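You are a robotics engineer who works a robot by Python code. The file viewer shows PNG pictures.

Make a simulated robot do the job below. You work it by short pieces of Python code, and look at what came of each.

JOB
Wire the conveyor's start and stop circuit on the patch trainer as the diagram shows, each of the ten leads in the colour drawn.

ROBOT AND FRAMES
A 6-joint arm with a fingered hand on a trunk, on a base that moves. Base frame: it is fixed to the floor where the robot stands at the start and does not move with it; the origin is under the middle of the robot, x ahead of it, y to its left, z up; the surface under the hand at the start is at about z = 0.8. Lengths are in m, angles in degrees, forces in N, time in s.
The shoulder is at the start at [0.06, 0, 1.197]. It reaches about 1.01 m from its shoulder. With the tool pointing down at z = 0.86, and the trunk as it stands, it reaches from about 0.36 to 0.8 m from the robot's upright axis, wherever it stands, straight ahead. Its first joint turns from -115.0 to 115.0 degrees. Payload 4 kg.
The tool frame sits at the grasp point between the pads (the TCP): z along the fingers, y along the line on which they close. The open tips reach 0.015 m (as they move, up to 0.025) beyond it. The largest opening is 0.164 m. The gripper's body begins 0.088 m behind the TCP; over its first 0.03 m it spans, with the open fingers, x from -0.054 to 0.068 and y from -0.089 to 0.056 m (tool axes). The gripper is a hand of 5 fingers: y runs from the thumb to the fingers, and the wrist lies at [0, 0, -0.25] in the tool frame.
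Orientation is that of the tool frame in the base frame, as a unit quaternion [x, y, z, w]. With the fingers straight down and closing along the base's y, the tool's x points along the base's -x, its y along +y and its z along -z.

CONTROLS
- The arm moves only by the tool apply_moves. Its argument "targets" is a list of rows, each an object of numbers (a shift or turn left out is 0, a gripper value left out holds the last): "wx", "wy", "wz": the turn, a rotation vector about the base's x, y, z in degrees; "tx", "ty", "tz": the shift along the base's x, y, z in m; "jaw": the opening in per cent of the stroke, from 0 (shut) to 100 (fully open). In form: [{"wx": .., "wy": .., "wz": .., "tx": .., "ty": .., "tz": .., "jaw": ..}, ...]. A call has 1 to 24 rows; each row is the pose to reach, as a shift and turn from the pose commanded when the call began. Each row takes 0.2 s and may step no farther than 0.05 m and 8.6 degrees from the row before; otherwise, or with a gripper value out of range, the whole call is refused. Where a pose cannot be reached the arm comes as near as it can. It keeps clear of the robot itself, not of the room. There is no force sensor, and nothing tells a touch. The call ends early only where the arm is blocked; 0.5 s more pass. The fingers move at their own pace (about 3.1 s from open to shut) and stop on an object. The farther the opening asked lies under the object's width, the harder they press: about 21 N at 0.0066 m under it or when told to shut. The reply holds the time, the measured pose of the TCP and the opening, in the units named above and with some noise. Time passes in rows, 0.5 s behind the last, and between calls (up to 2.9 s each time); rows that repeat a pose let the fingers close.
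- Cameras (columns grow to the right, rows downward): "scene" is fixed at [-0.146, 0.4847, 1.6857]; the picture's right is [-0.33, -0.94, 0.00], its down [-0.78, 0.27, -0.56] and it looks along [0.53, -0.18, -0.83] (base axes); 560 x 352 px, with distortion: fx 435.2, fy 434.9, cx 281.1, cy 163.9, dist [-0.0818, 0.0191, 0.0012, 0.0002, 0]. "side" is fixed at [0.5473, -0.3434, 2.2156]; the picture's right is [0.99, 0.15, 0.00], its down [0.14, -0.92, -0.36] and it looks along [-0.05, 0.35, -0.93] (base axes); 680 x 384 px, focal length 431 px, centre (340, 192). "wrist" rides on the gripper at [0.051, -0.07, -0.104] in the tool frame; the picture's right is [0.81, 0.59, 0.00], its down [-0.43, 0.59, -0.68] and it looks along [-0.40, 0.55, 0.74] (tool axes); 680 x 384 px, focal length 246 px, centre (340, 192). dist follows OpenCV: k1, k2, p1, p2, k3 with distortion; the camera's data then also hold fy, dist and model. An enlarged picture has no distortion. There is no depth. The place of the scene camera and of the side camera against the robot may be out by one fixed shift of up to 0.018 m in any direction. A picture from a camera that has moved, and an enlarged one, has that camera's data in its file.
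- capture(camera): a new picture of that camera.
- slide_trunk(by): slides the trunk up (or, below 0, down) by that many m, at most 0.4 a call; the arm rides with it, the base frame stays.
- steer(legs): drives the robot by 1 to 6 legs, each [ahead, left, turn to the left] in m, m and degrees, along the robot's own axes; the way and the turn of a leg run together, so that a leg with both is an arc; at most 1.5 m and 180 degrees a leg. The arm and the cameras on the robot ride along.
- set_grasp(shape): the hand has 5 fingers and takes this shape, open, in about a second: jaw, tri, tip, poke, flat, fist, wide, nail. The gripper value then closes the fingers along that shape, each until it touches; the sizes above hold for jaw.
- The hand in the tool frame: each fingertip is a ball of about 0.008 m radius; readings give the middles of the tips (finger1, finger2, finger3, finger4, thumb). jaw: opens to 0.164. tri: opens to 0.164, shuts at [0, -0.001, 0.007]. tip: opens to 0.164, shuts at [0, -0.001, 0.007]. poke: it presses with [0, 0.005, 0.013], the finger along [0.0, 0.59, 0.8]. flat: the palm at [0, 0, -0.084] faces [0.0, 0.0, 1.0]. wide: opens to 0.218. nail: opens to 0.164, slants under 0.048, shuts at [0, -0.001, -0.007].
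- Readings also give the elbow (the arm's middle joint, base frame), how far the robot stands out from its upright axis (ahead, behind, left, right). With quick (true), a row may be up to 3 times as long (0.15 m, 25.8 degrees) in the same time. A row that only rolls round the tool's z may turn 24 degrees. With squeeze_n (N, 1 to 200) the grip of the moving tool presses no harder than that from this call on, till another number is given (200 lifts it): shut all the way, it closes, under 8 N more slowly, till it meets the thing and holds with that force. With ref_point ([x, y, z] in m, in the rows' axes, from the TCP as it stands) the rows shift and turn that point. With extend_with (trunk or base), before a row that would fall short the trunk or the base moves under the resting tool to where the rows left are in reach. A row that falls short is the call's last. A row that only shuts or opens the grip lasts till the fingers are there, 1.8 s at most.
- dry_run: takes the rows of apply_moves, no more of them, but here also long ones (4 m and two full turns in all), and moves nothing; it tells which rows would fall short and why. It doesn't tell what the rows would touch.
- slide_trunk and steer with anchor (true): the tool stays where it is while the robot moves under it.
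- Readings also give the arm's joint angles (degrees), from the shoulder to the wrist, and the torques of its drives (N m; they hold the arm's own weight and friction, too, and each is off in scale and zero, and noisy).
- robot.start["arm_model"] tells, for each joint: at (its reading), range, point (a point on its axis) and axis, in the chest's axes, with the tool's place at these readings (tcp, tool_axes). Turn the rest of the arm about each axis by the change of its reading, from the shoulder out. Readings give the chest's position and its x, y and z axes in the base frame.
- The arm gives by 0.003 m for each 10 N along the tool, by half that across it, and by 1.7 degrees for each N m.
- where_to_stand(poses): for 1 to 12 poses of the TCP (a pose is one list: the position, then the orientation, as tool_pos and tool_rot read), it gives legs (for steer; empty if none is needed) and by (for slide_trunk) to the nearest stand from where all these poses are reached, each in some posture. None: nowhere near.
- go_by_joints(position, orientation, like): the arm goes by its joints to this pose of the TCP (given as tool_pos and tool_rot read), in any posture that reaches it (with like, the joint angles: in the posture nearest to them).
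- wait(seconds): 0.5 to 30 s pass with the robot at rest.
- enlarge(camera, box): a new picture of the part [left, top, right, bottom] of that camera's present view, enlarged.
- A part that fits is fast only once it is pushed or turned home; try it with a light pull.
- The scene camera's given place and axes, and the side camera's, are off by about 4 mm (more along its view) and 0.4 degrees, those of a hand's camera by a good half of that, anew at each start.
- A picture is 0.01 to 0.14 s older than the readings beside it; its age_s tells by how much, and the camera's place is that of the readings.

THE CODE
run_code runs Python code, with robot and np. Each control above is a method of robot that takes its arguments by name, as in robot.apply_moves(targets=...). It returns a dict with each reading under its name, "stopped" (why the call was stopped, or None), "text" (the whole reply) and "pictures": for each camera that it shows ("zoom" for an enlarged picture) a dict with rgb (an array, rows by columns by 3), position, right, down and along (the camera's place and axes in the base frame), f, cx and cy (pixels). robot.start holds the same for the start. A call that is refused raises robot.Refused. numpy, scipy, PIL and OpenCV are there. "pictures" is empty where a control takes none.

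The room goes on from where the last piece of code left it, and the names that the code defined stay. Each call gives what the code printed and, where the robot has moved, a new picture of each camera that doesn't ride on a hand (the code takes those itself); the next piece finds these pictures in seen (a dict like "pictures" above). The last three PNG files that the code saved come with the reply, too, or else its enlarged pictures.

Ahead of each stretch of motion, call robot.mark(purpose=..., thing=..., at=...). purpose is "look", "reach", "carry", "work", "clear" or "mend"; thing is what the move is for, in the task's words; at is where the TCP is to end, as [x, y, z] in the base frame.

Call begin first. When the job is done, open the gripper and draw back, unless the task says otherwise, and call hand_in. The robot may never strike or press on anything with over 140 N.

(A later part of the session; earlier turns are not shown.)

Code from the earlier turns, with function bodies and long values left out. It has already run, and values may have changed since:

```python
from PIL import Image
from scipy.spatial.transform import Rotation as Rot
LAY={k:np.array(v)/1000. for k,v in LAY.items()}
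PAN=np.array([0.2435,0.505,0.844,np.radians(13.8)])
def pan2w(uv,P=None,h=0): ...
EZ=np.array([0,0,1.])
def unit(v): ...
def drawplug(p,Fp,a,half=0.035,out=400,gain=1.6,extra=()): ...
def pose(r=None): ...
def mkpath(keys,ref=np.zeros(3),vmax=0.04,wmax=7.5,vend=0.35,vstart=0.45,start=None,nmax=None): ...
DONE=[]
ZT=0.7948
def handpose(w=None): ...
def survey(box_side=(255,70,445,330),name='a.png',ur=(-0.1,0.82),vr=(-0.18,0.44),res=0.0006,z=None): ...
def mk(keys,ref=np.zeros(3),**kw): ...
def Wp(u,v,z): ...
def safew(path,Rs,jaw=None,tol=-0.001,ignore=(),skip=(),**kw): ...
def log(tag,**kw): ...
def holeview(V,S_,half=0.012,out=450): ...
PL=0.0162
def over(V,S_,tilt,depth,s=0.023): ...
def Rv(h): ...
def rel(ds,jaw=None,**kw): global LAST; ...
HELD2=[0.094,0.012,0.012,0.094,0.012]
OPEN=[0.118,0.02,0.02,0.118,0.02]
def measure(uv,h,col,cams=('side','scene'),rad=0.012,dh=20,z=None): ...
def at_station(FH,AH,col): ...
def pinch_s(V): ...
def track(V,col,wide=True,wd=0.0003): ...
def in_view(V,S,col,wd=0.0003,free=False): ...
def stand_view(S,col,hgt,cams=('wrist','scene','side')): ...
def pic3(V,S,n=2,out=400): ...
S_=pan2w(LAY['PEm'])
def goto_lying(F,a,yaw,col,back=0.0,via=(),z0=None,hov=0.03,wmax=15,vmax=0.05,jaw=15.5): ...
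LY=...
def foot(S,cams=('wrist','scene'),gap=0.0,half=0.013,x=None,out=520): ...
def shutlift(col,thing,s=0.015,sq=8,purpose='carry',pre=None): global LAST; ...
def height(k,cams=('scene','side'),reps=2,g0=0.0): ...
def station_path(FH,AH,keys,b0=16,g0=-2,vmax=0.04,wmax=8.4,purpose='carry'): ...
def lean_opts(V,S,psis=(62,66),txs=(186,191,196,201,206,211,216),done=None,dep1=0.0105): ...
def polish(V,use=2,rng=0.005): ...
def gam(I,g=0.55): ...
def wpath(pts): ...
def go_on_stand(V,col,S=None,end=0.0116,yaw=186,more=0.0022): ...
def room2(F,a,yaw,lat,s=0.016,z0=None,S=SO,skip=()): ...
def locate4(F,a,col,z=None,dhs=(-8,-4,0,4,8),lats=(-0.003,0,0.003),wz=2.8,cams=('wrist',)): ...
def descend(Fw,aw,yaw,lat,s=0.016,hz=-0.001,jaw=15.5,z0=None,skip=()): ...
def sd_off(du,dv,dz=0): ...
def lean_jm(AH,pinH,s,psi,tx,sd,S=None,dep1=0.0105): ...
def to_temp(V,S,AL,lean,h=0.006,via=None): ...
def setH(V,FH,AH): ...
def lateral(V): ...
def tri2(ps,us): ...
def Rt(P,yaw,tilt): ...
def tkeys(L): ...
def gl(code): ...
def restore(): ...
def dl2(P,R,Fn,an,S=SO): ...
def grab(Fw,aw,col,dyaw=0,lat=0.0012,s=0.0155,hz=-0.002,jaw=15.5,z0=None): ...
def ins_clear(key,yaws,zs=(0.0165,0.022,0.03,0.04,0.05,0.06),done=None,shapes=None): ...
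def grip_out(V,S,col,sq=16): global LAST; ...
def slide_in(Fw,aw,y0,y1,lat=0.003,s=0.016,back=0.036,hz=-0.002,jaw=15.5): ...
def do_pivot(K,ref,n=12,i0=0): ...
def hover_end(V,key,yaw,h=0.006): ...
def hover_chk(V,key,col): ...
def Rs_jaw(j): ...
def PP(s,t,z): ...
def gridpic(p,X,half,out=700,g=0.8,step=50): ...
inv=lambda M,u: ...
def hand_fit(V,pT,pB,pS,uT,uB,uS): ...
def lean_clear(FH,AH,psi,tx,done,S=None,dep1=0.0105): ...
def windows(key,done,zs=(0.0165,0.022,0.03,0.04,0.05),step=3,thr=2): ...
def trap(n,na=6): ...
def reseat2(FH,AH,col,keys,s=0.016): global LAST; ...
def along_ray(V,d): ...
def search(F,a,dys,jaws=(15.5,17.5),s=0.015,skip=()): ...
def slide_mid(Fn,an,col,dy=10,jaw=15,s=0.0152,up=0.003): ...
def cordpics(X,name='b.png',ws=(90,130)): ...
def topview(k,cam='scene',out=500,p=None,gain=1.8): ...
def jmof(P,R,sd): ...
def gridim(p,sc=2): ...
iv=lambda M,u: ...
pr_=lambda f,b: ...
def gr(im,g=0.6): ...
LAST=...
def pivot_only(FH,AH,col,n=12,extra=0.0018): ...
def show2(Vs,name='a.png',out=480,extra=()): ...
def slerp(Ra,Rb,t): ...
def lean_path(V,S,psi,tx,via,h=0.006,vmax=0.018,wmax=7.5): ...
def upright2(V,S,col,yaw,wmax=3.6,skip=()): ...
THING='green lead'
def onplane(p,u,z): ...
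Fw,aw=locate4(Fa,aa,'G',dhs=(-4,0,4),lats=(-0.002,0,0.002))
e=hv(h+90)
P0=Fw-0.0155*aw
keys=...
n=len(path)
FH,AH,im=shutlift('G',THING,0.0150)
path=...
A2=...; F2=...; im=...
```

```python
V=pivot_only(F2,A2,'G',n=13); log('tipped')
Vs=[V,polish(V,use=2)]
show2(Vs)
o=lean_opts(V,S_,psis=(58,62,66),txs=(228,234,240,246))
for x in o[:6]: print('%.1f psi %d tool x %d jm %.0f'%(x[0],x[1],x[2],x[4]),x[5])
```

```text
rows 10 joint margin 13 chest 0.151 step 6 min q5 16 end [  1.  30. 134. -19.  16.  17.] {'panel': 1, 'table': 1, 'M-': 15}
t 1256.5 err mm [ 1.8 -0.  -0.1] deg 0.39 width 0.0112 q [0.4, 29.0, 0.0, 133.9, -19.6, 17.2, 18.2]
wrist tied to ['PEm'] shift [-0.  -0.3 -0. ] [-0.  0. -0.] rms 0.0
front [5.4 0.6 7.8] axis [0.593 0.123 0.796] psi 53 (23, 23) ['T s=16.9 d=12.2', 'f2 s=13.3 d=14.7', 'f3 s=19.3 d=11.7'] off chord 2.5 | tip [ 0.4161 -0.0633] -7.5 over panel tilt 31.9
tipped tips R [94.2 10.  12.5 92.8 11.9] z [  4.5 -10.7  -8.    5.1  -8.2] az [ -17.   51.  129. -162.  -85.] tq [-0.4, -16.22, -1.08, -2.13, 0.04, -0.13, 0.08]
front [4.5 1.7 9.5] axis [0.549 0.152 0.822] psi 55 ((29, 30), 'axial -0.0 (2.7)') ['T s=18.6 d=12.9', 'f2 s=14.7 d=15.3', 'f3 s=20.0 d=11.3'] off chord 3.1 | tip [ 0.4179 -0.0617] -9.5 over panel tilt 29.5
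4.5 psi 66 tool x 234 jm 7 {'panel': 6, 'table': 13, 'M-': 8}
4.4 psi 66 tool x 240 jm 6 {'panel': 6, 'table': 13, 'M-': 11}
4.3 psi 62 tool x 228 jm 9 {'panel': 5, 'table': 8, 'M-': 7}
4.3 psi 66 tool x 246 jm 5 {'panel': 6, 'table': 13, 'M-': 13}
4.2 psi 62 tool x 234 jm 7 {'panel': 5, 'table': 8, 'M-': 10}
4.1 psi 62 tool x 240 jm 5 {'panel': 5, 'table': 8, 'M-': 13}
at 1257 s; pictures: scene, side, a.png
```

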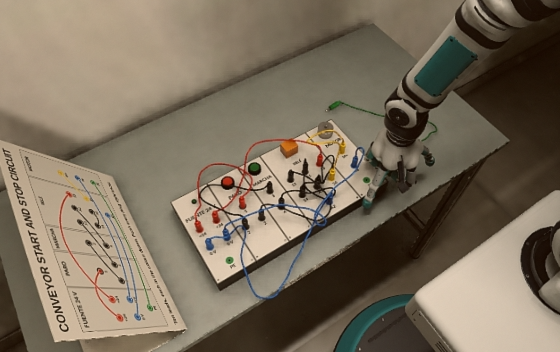

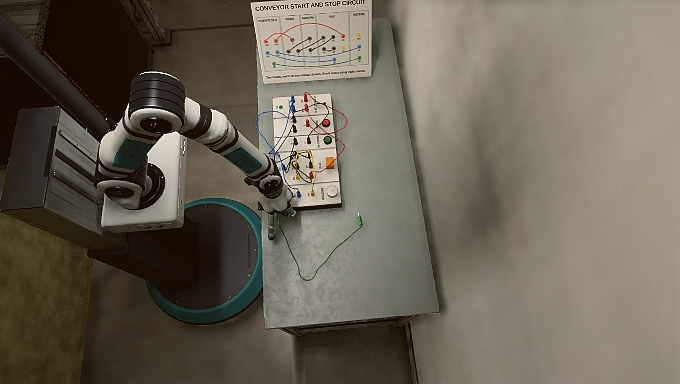

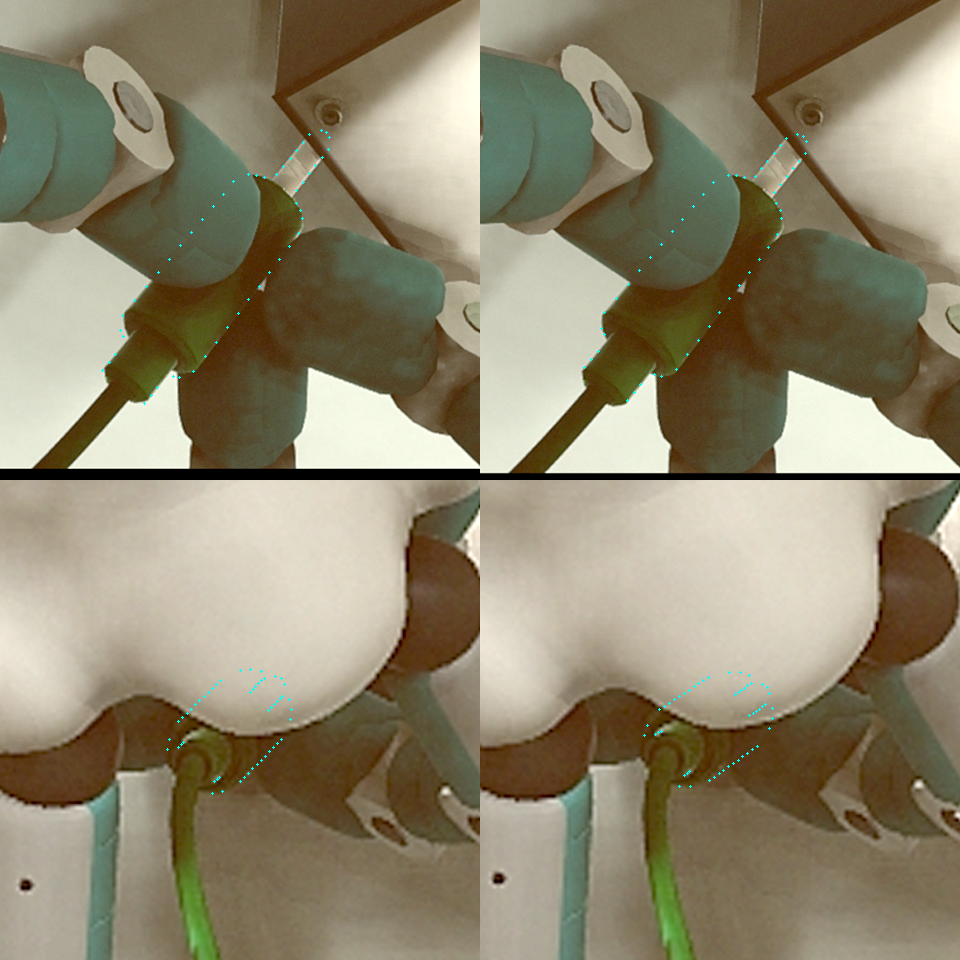

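```python
V=setH(V,np.array([0.0050,0.0011,0.0085]),[0.572,0.137,0.809]); Vw=V
path,at=lean_path(V,S_,64,234,[(0.422,-0.066,0.028,0.2),(0.407,-0.064,0.042,0.58),(0.386,-0.056,0.033,0.92)])
robot.mark(purpose='carry',thing=THING+' to the motor PE socket',at=list(map(float,at)))
if safew(path,HELD2,jaw=0):
    Vt=track(V,'G'); Vp=polish(Vt,rng=0.004,use=1); Vs=setH(Vt,Vw['FH'],Vw['AH']); show2([Vt,Vp,Vs],extra=[S_]); Image.fromarray(np.hstack([holeview(v,S_,out=500) for v in (Vt,Vs)])).save('b.png'); cordpics(Wp(0.40,-0.02,ZT+0.06),'c.png',ws=(130,150))
```

```text
front [5.  1.1 8.5] axis [0.572 0.137 0.809] psi 54 (23, 23) ['T s=17.6 d=12.4', 'f2 s=13.9 d=14.9', 'f3 s=19.5 d=11.5'] off chord 2.7 | tip [ 0.417  -0.0626] -8.3 over panel tilt 30.7
rows 12 joint margin 6 chest 0.114 step 9 min q5 17 end [-19.  29. 139. -88.  24.  52.] {'panel': 10, 'table': 28, 'M-': 16}
t 1259.3 err mm [-1.3 -0.1  1.9] deg 0.46 width 0.0103 q [-19.1, 27.7, 0.0, 140.0, -86.1, 24.2, 50.0]
wrist tied to ['PEm'] shift [-0.2 -0.  -0.2] [-0.  0.  0.] rms 0.0
front [6.3 1.8 8.3] axis [0.625 0.152 0.766] psi 50 (34, 36) ['T s=18.0 d=12.8', 'f2 s=13.6 d=14.5', 'f3 s=20.1 d=11.2'] off chord 2.7 | tip [ 0.3731 -0.0555] 7.5 over panel tilt 13.9
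front [5.9 2.5 9.4] axis [0.643 0.139 0.753] psi 49 ((36, 37), 'axial -0.2 (6.3)') ['T s=18.4 d=14.2', 'f2 s=14.1 d=15.3', 'f3 s=20.9 d=10.3'] off chord 3.9 | tip [ 0.3731 -0.0549] 6.7 over panel tilt 15.0
front [5.  1.1 8.5] axis [0.572 0.137 0.809] psi 54 (34, 36) ['T s=17.6 d=12.4', 'f2 s=13.9 d=14.9', 'f3 s=19.5 d=11.5'] off chord 2.7 | tip [ 0.3753 -0.0543] 7.7 over panel tilt 9.9
at 1259 s; pictures: scene, side, a.png, b.png, c.png
```

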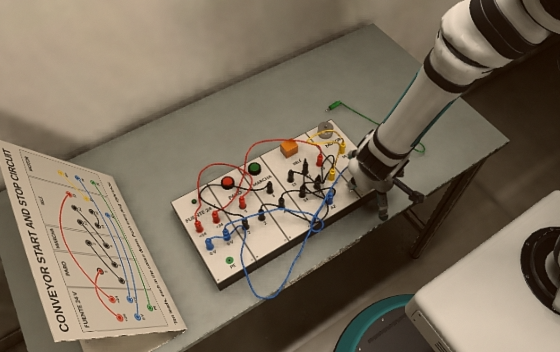

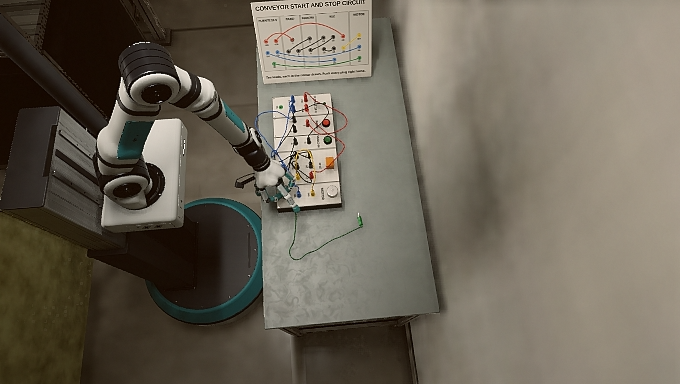

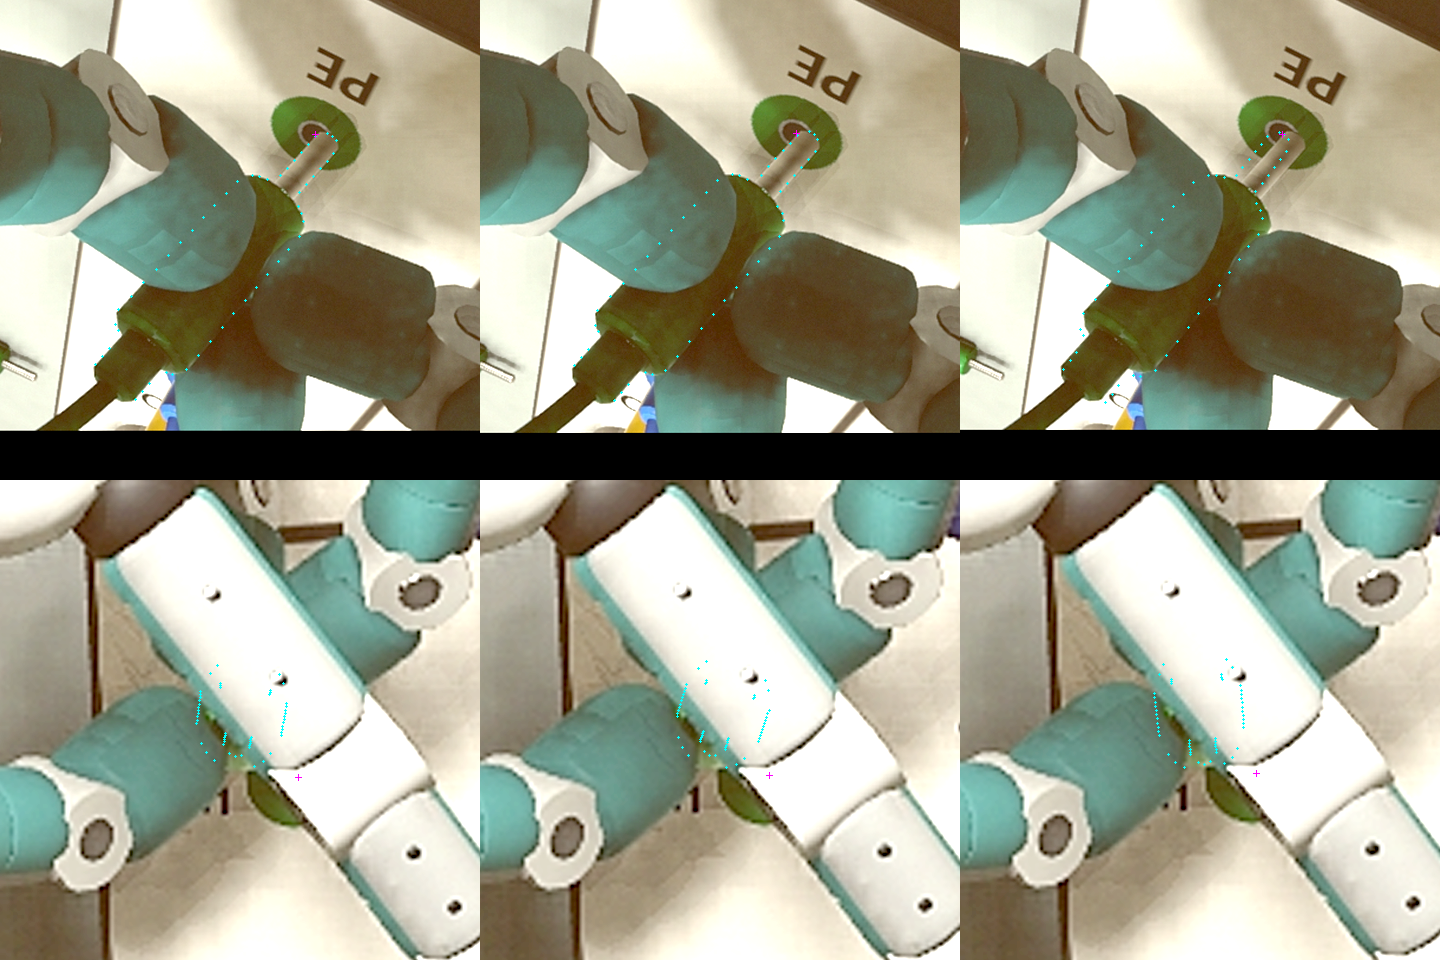

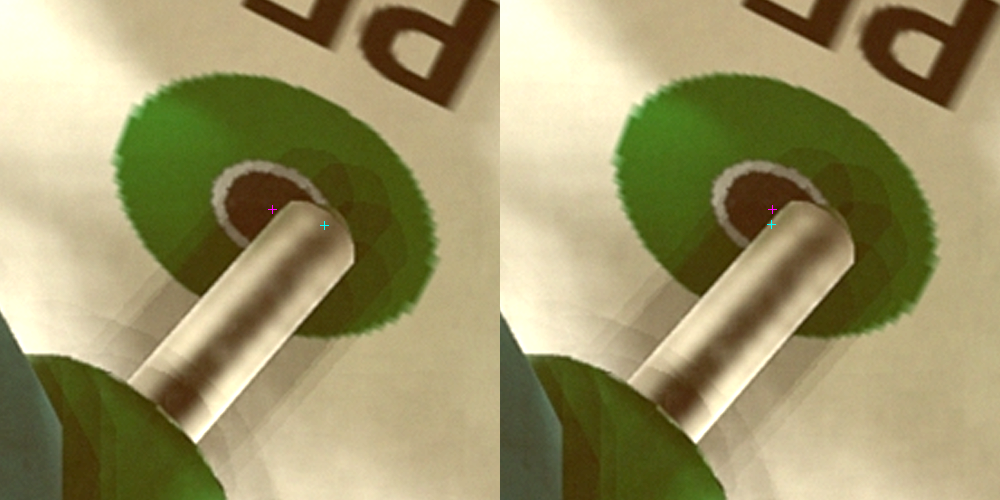

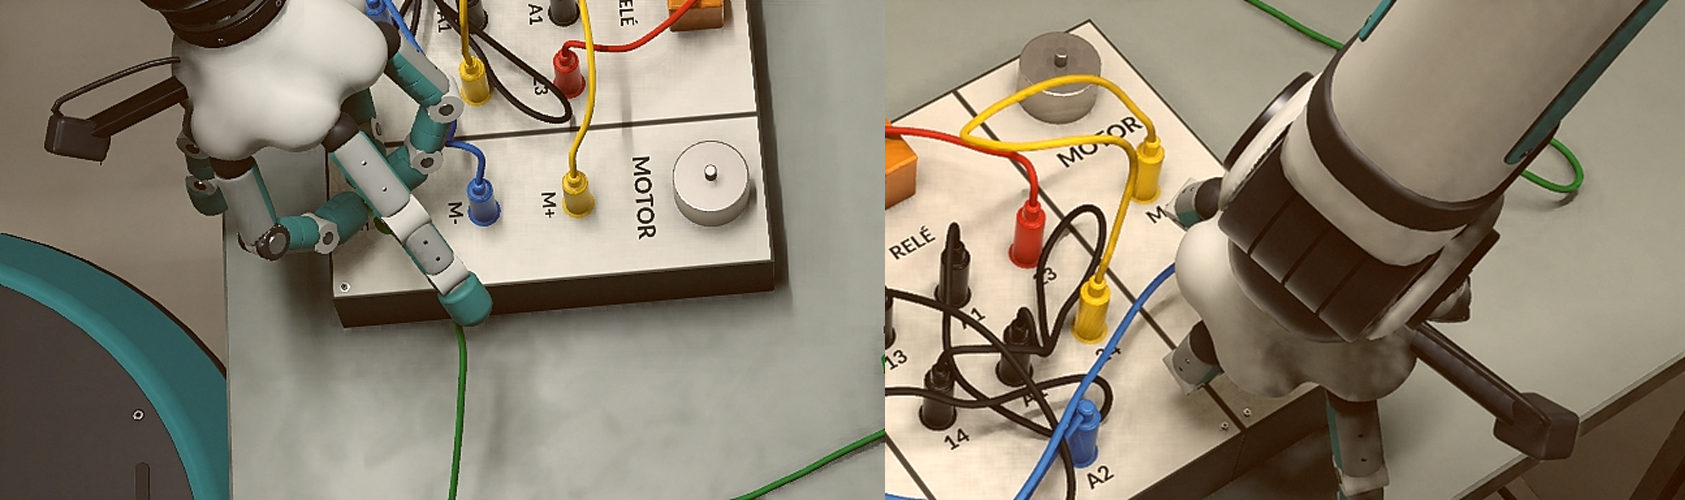

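```python
V=Vt; A0=V['AH']; robot.mark(purpose='work',thing=THING+': put the plug in the motor PE socket',at=list(map(float,S_+0.02*EZ)))
def into_mouth2(V,S,depth=0.0024):
    T=V['F']+PL*V['a']; dr=unit(T-V['cam']); d1=S-dr*0.0012/abs(dr[2])+0.0012*EZ-T; d2=S+0.0002*EZ-T; d3=d2+(depth+0.0002)*V['a']/abs(V['a'][2])*[0.5,0.5,1]
    rel([d1*0.6,d1,d2,d3])
into_mouth2(V,S_); Vm=in_view(V,S_,'G'); im1=holeview(Vm,S_,out=600); log('mouth')
Image.fromarray(np.hstack([im1,gam(drawplug(Vm['L'][0],Vm['F'],Vm['a'],0.036,600,2.0,extra=[S_]),0.7)])).save('a.png')
```

```text
t 1260.5 width 0.0103 
wrist tied to ['PEm'] shift [-0.2  0.1 -0.2] [0. 0. 0.] rms 0.0
front [6.4 1.1 7.5] axis [0.663 0.113 0.74 ] psi 48 (30, 31) ['T s=16.7 d=12.9', 'f2 s=12.8 d=14.6', 'f3 s=19.9 d=11.0'] off chord 3.0 | tip [ 0.3755 -0.0472] -1.8 over panel tilt 16.1
mouth tips R [92.9 10.  12.5 94.2 11.9] z [  5.2 -10.7  -8.    4.   -8.2] az [ -18.   51.  129. -162.  -85.] tq [-0.27, -16.36, -1.12, -1.94, -0.16, 0.51, 0.02]
at 1261 s; pictures: scene, side, a.png
```

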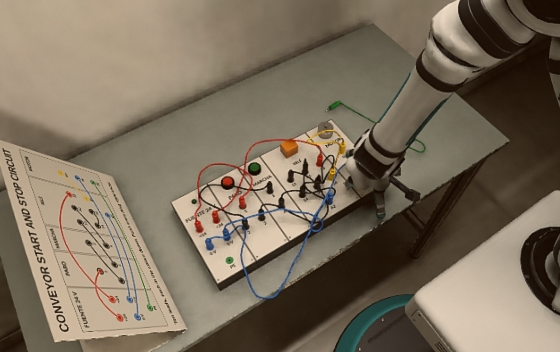

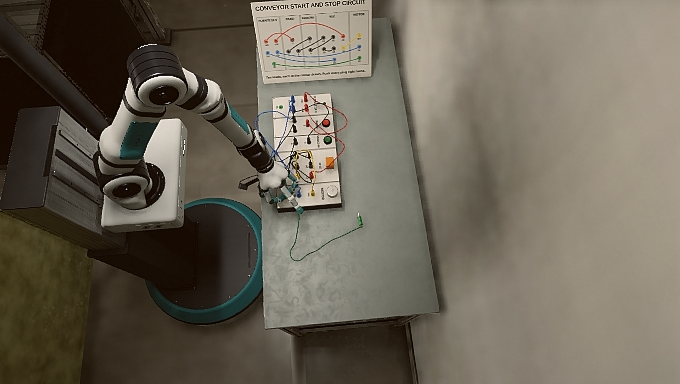

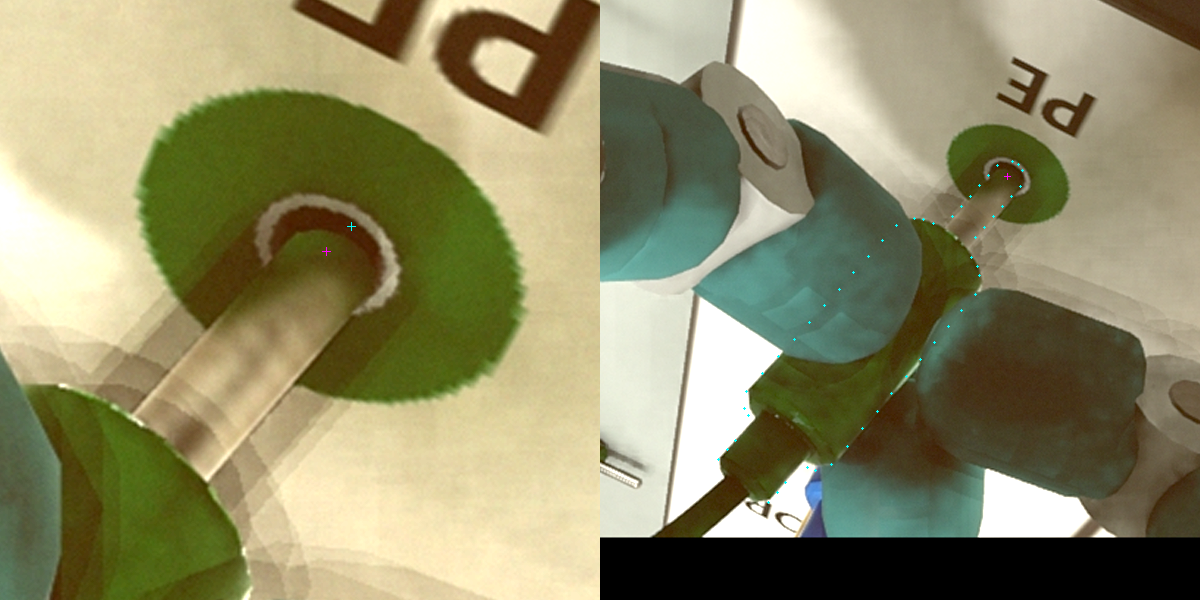

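```python
def stand_it2(V,S,end=0.0118,sq=13,more=0.001):
    s=pinch_s(V); t0=np.degrees(np.arccos(-V['a'][2])); d0=max(PAN[2]-(V['F']+PL*V['a'])[2],0.0015)+more; n=max(2,int(np.ceil(t0/4)))
    ds=([over(V,S,t0,d0,s)] if more else [])+[over(V,S,t0*(1-(i+1)/n),d0+(0.0055-d0)*((i+1)/n)**1.5,s) for i in range(n)]+[over(V,S,0,z,s) for z in np.linspace(0.0055,end,4)[1:]]
    rel(ds,jaw=0,squeeze_n=sq)
V=Vm; stand_it2(V,S_); V=in_view(V,S_,'G'); log('stood')
Image.fromarray(np.hstack([holeview(V,S_,out=600),gam(drawplug(V['L'][0],V['F'],V['a'],0.036,600,2.0,extra=[S_]),0.7)])).save('a.png')
```

```text
t 1262.7 width 0.0087 
no sockets seen
front [2.3 2.  9.9] axis [0.416 0.163 0.895] psi 63 (20, 20) ['T s=19.5 d=11.7', 'f2 s=16.5 d=13.5', 'f3 s=18.1 d=12.5'] off chord 1.7 | tip [ 0.3754 -0.0465] -10.3 over panel tilt 4.6
stood tips R [92.9  8.4 13.9 95.  11.4] z [  5.2 -10.7  -7.    5.3  -8.3] az [ -18.   51.  127. -162.  -91.] tq [0.2, -13.62, -0.81, 0.26, 0.23, -0.26, 0.02]
at 1263 s; pictures: scene, side, a.png
```

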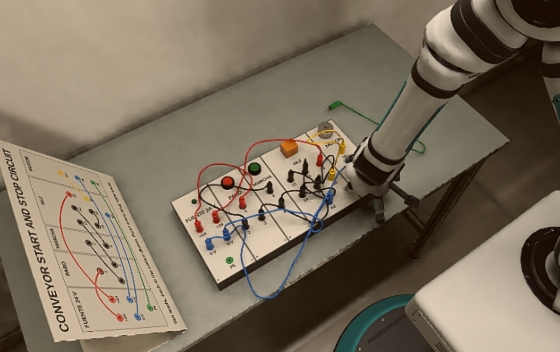

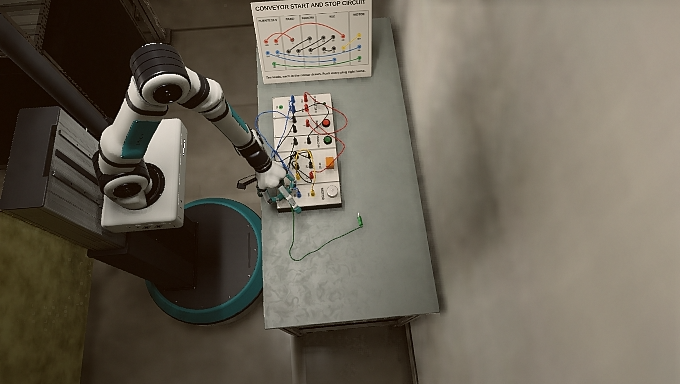

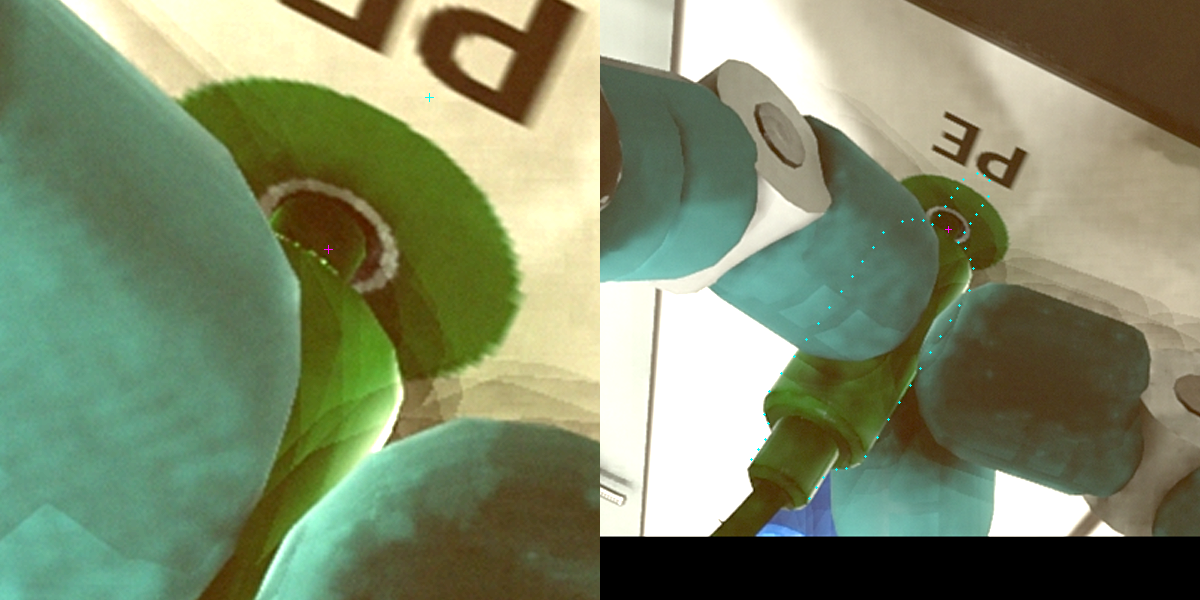

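```python
def upright3(V,S,col,yaw,wmax=4.2,skip=(),hh=0.0378):
    o=V['ph']-pose()[0]; hgt=(V['F']-S)[2]; ref=np.array([0,0,-0.007]); Pg=S+(hgt+hh)*EZ; R1=Rv(yaw); cur=V['ph']+V['R']@ref
    robot.mark(purpose='reach',thing=THING+': grip the standing plug from above',at=list(map(float,Pg-R1@ref)))
    path=[(pose()[0]+0.001*EZ,pose()[1])]+mkpath([(0.5*(cur+Pg)+0.001*EZ-o,Rot.from_matrix([V['R'],R1]).mean().as_matrix()),(Pg-o,R1)],ref,vmax=0.005,wmax=wmax,vstart=0.5,vend=0.5)
    if not safew(path,OPEN,jaw=15,skip=skip): return None
    return stand_view(S,col,hgt)
V2=upright3(V,S_,'G',245)
if V2 is not None:
    V=V2; Image.fromarray(pic3(V,S_,3)).save('a.png'); cordpics(Wp(0.40,-0.03,ZT+0.06),'b.png',ws=(130,150))
```

```text
rows 10 joint margin 9 chest 0.134 step 21 min q5 14 end [ -4.  28. 130.   0.  22. -62.] {'panel': 4, 'table': 24, 'A2': 18, '24': 23, 'M-': 9}
t 1265.0 err mm [ 0.5  0.8 -1.7] deg 0.56 width 0.0249 q [-3.8, 27.3, 0.0, 130.6, 0.3, 22.4, -62.2]
wrist tied to ['PEf'] shift [-0. -0. -0.] [-0.  0.  0.] rms 0.0
front [-0.4 -0.8 30.2] axis [0.012 0.019 1.   ] psi 89 (24, 25) ['T s=37.9 d=19.1', 'f2 s=38.3 d=21.7', 'f3 s=36.9 d=20.5'] off chord -4.8 | tip [ 0.3759 -0.047 ] -10.6 over panel tilt 1.4
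at 1265 s; pictures: scene, side, a.png, b.png
```

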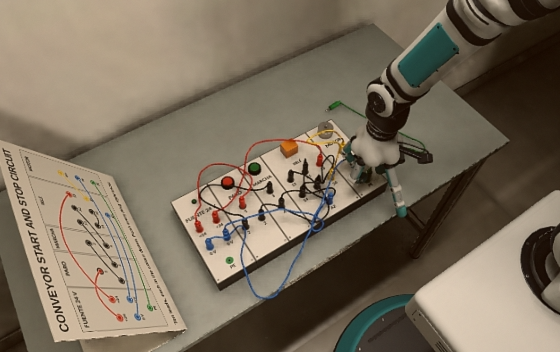

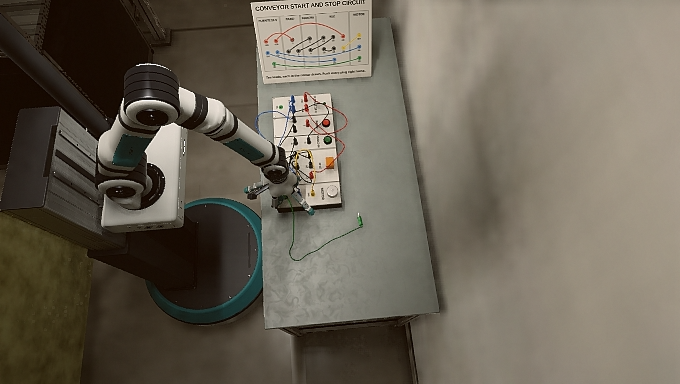

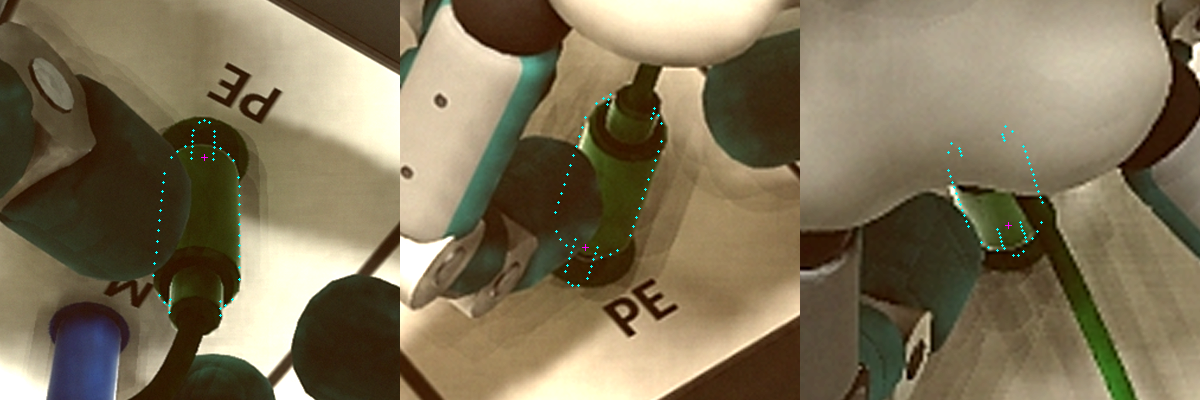

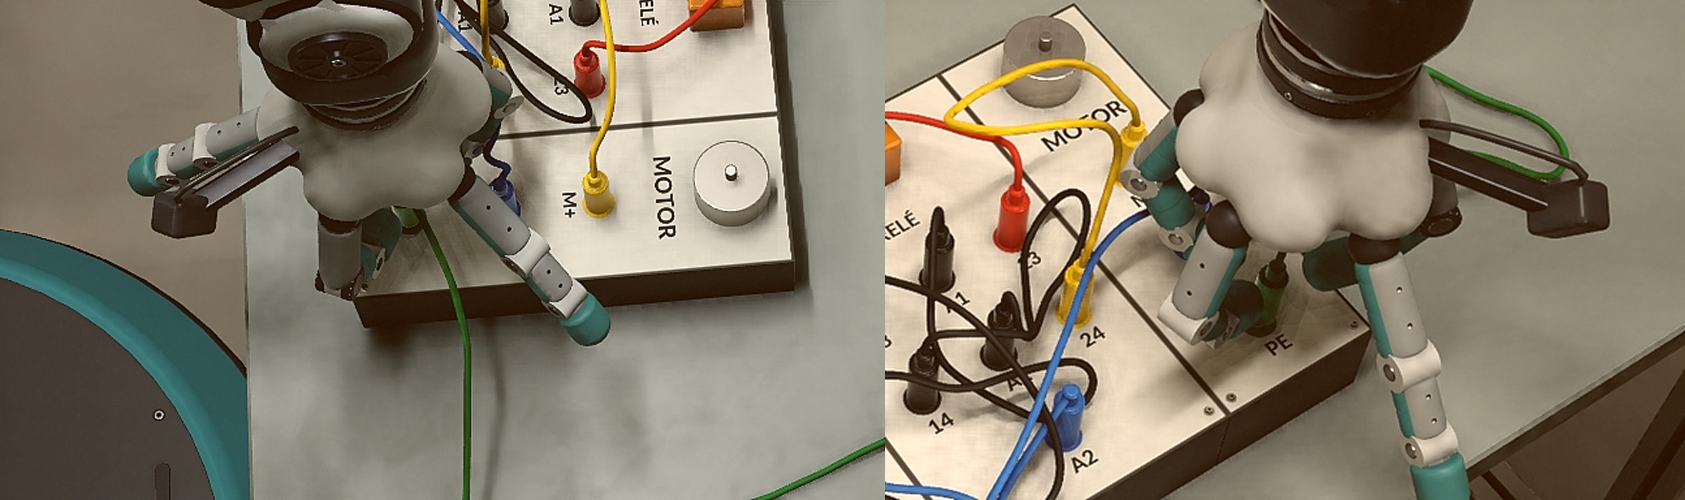

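```python
def neck_press(V,key,over=0.0088):
    S=pan2w(LAY[key]); gap=max((V['F']-S)[2],0); d=S+(gap+0.0298)*EZ-V['ph']; print(np.round(d*1000,1)); tq=LAST['joint torques']
    robot.mark(purpose='work',thing=THING+': push the plug home in socket PE',at=list(map(float,S+0.027*EZ)))
    zs=np.linspace(0,gap+over,max(3,int(np.ceil((gap+over)/0.0035)))+1)[1:]
    rel([d,d]+[d-z*EZ for z in zs],jaw=[15]+[0]*(len(zs)+1),squeeze_n=21)
    ph,R=handpose(); print('hand over panel %.1f'%((ph[2]+V['x'][2]-PAN[2])*1000),tq); log('press')
    Image.fromarray(foot(S,out=500)).save('a.png')
neck_press(V,'PEm')
ims=[]
Fg1,ag1,im=measure((0.465,0.197),188,'G',rad=0.02); Image.fromarray(im).save('b.png')
survey(name='c.png',ur=(0.3,0.82),vr=(-0.16,0.44),res=0.0005)
```

```text
[-0.2 -0.5 -0.4]
t 1267.5 width 0.0061 
hand over panel 26.7 [0.03, -16.9, -0.74, -2.77, 0.08, -0.21, 0.0]
press tips R [ 98.6  10.6  13.2 100.5  11.6] z [ 1.7 -6.5 -6.8  1.7 -6.7] az [ -18.   48.  127. -162.  -93.] tq [-0.52, -10.79, -1.0, -1.24, 0.03, -0.78, -0.01]
plug [0.4575 0.1989] heading -174 (89, 103) [0.99, 0.94] 2
at 1267 s; pictures: scene, side, a.png, b.png, c.png
```

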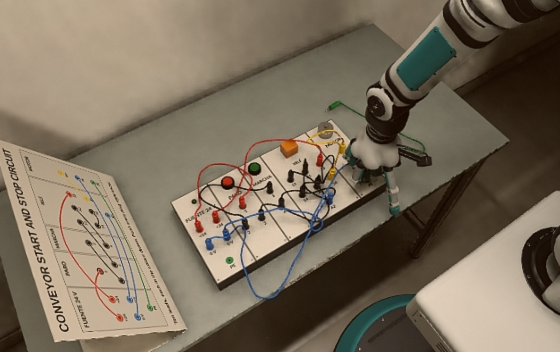

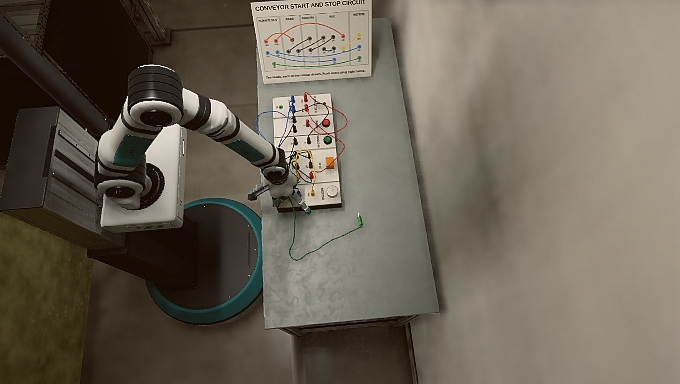

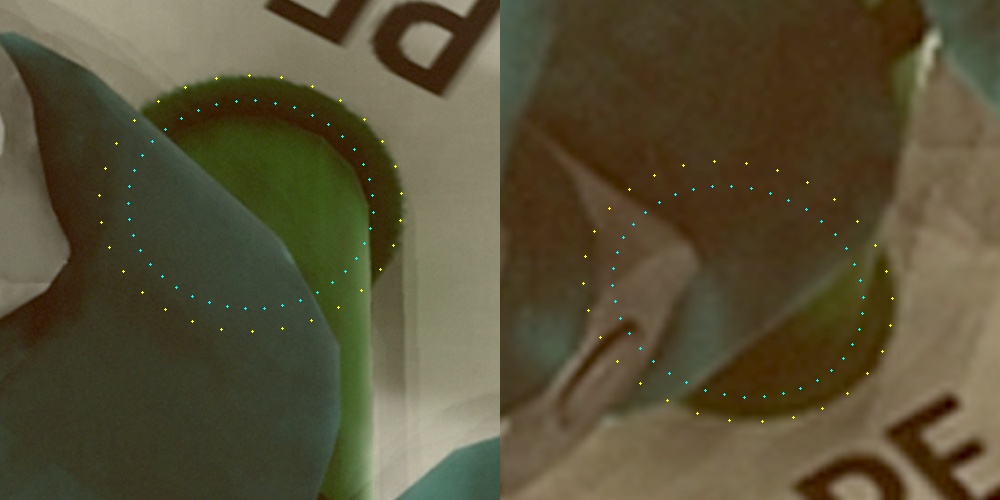

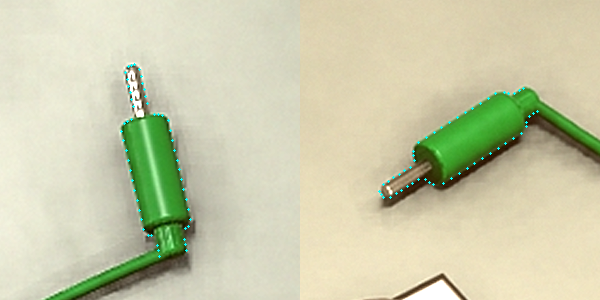

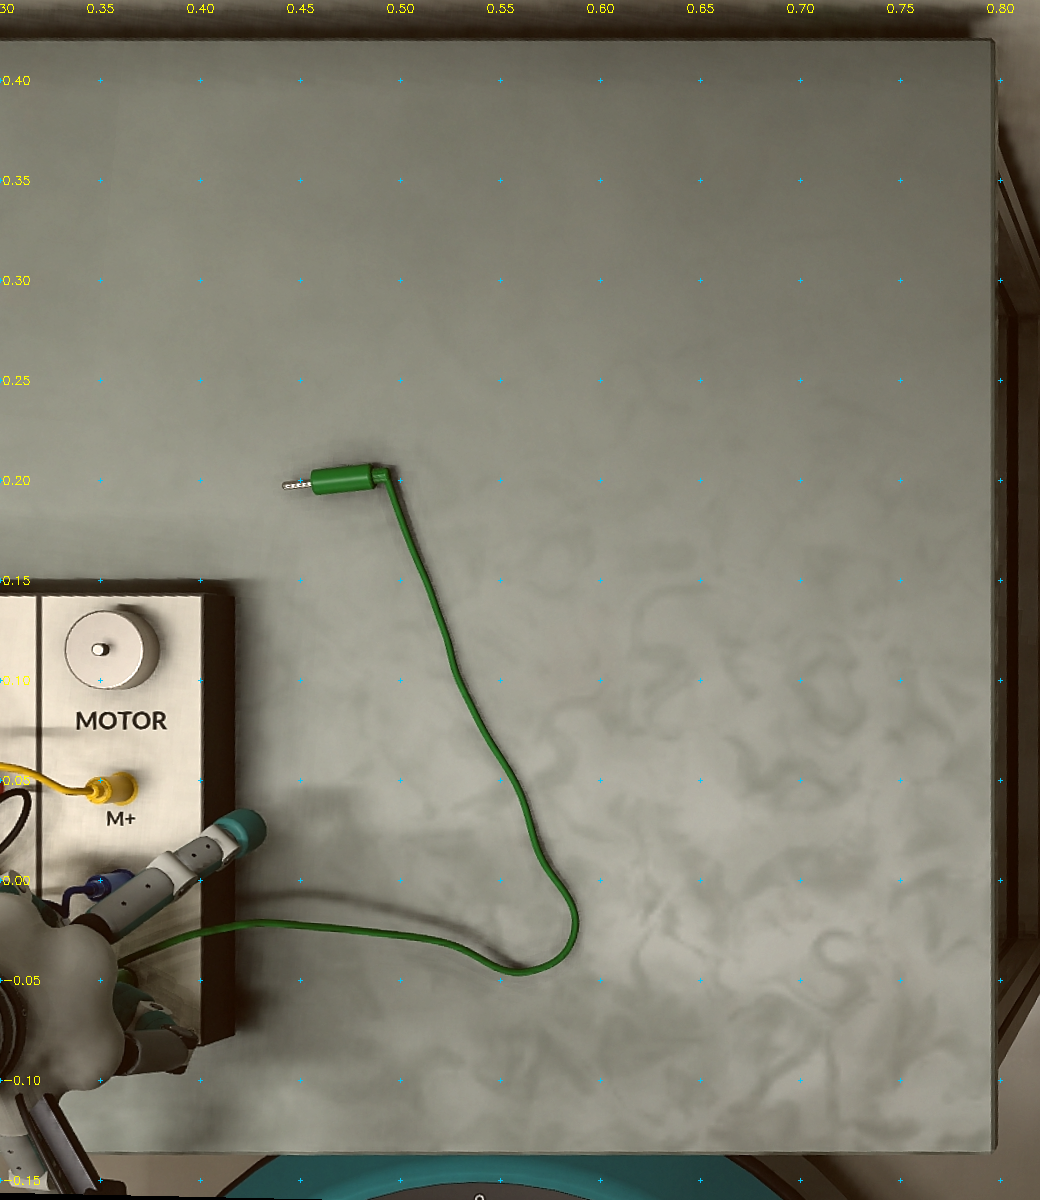

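```python
rel([-0.0016*EZ,-0.0032*EZ],jaw=0,squeeze_n=21); ph,R=handpose(); print('hand over panel %.1f'%((ph[2]-PAN[2])*1000)); log('press')
Image.fromarray(foot(S_,out=500)).save('a.png')
LY.clear(); search(Fg1,ag1,(-12,-6,0,6),jaws=(15.5,))
```

```text
t 1268.1 width 0.0075 
hand over panel 26.8
press tips R [94.   9.7 13.2 94.4 12.3] z [ 4.6 -8.4 -6.8  4.3 -8.1] az [ -18.   54.  127. -162.  -91.] tq [-1.87, -7.72, -1.29, -1.23, 0.14, -1.2, -0.01]
15.5 -12 plug 3.7 lat 3.5 ({}, array([112., -36., -12.])) [ 6. 64. 72.  0. 44. -0.]
15.5 -6 plug 4.6 lat 3.0 ({}, array([112., -36., -12.])) [ 6. 64. 72.  0. 44. -6.]
15.5 0 plug 5.3 lat 2.5 ({'panel': 3.6}, array([112., -36., -12.])) [  6.  64.  72.   0.  44. -12.]
15.5 6 plug 4.6 lat 3.0 ({'motor': 11.4, 'panel': -6.9}, array([112., -36., -12.])) [  6.  64.  72.   0.  44. -18.]
at 1268 s; pictures: scene, side, a.png
```

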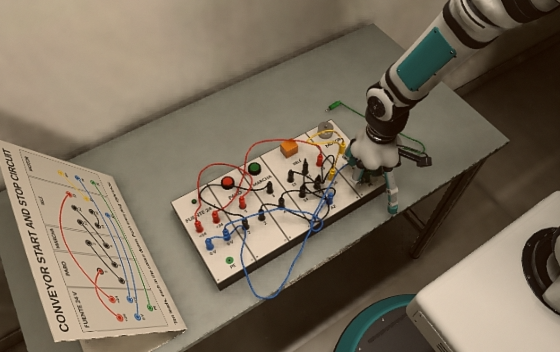

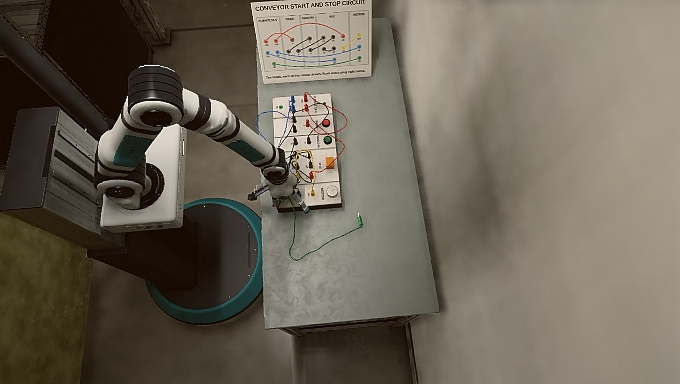

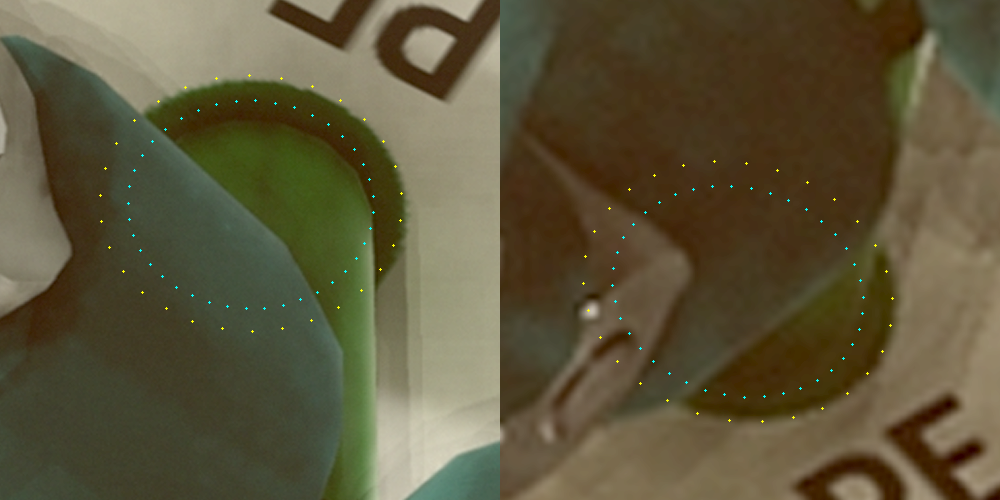

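```python
robot.mark(purpose='clear',thing='green lead in the motor PE socket',at=list(map(float,S_+0.1*EZ)))
rel([0.004*EZ,0.008*EZ,0.014*EZ,0.030*EZ,0.052*EZ,0.078*EZ],jaw=15.5,squeeze_n=3); log('up'); DONE.append('PEm')
cordpics(Wp(0.40,-0.03,ZT+0.06),'b.png',ws=(130,150))
o=goto_lying(Fg1,ag1,180,'G',via=[(0.405,-0.005,PAN[2]+0.125,232),(0.46,0.14,PAN[2]+0.10,194)])
Fw,aw=o; Fw,aw=locate4(Fw,aw,'G')
print('PEm',height('PEm'),'M-',height('M-'))
Image.fromarray(np.hstack([topview(k,'scene',gain=1.4,out=480) for k in ('PEm','M-','M+','0Vr')])).save('c.png')
```

```text
t 1269.8 width 0.0251 
up tips R [118.7  21.2  21.5 119.4  19.8] z [-11.2  -6.7  -7.  -11.5  -6.3] az [ -18.   53.  128. -162.  -89.] tq [-0.29, -14.58, -1.1, -4.29, 0.06, 0.04, 0.01]
rows 10 joint margin 17 chest 0.152 step 10 min q5 32 end [ 6. 60. 76.  0. 45. -7.] {'motor': 22, 'panel': 13, 'table': 28}
t 1272.2 err mm [-0.6  1.4  3.9] deg 0.11 width 0.025 q [6.4, 58.5, 0.0, 76.7, 0.2, 44.7, -6.8]
wrist [0.4577 0.1994] heading -174 (38, 38) axial 0.0 (4.4) against the start value, mm [ 0.3  0.5 -0. ]
[0.4577 0.1994] heading -174 (37, 37) 5.2 in hand [15.4 -0.5 29.4] [ 0.99 -0.11  0.  ]
PEm (np.float64(-0.23385739619271784), array([-0.1825,  0.8867]), [[17, 10, 8, 7], [16, 7, 8, 7]], 0.1636099525084912) M- (np.float64(-0.5288692392972583), array([-0.4175,  0.7436]), [[16, 10, 5, 7], [17, 7, 8, 8]], 0.12589104250919916)
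at 1272 s; pictures: scene, side, b.png, a.png, c.png
```

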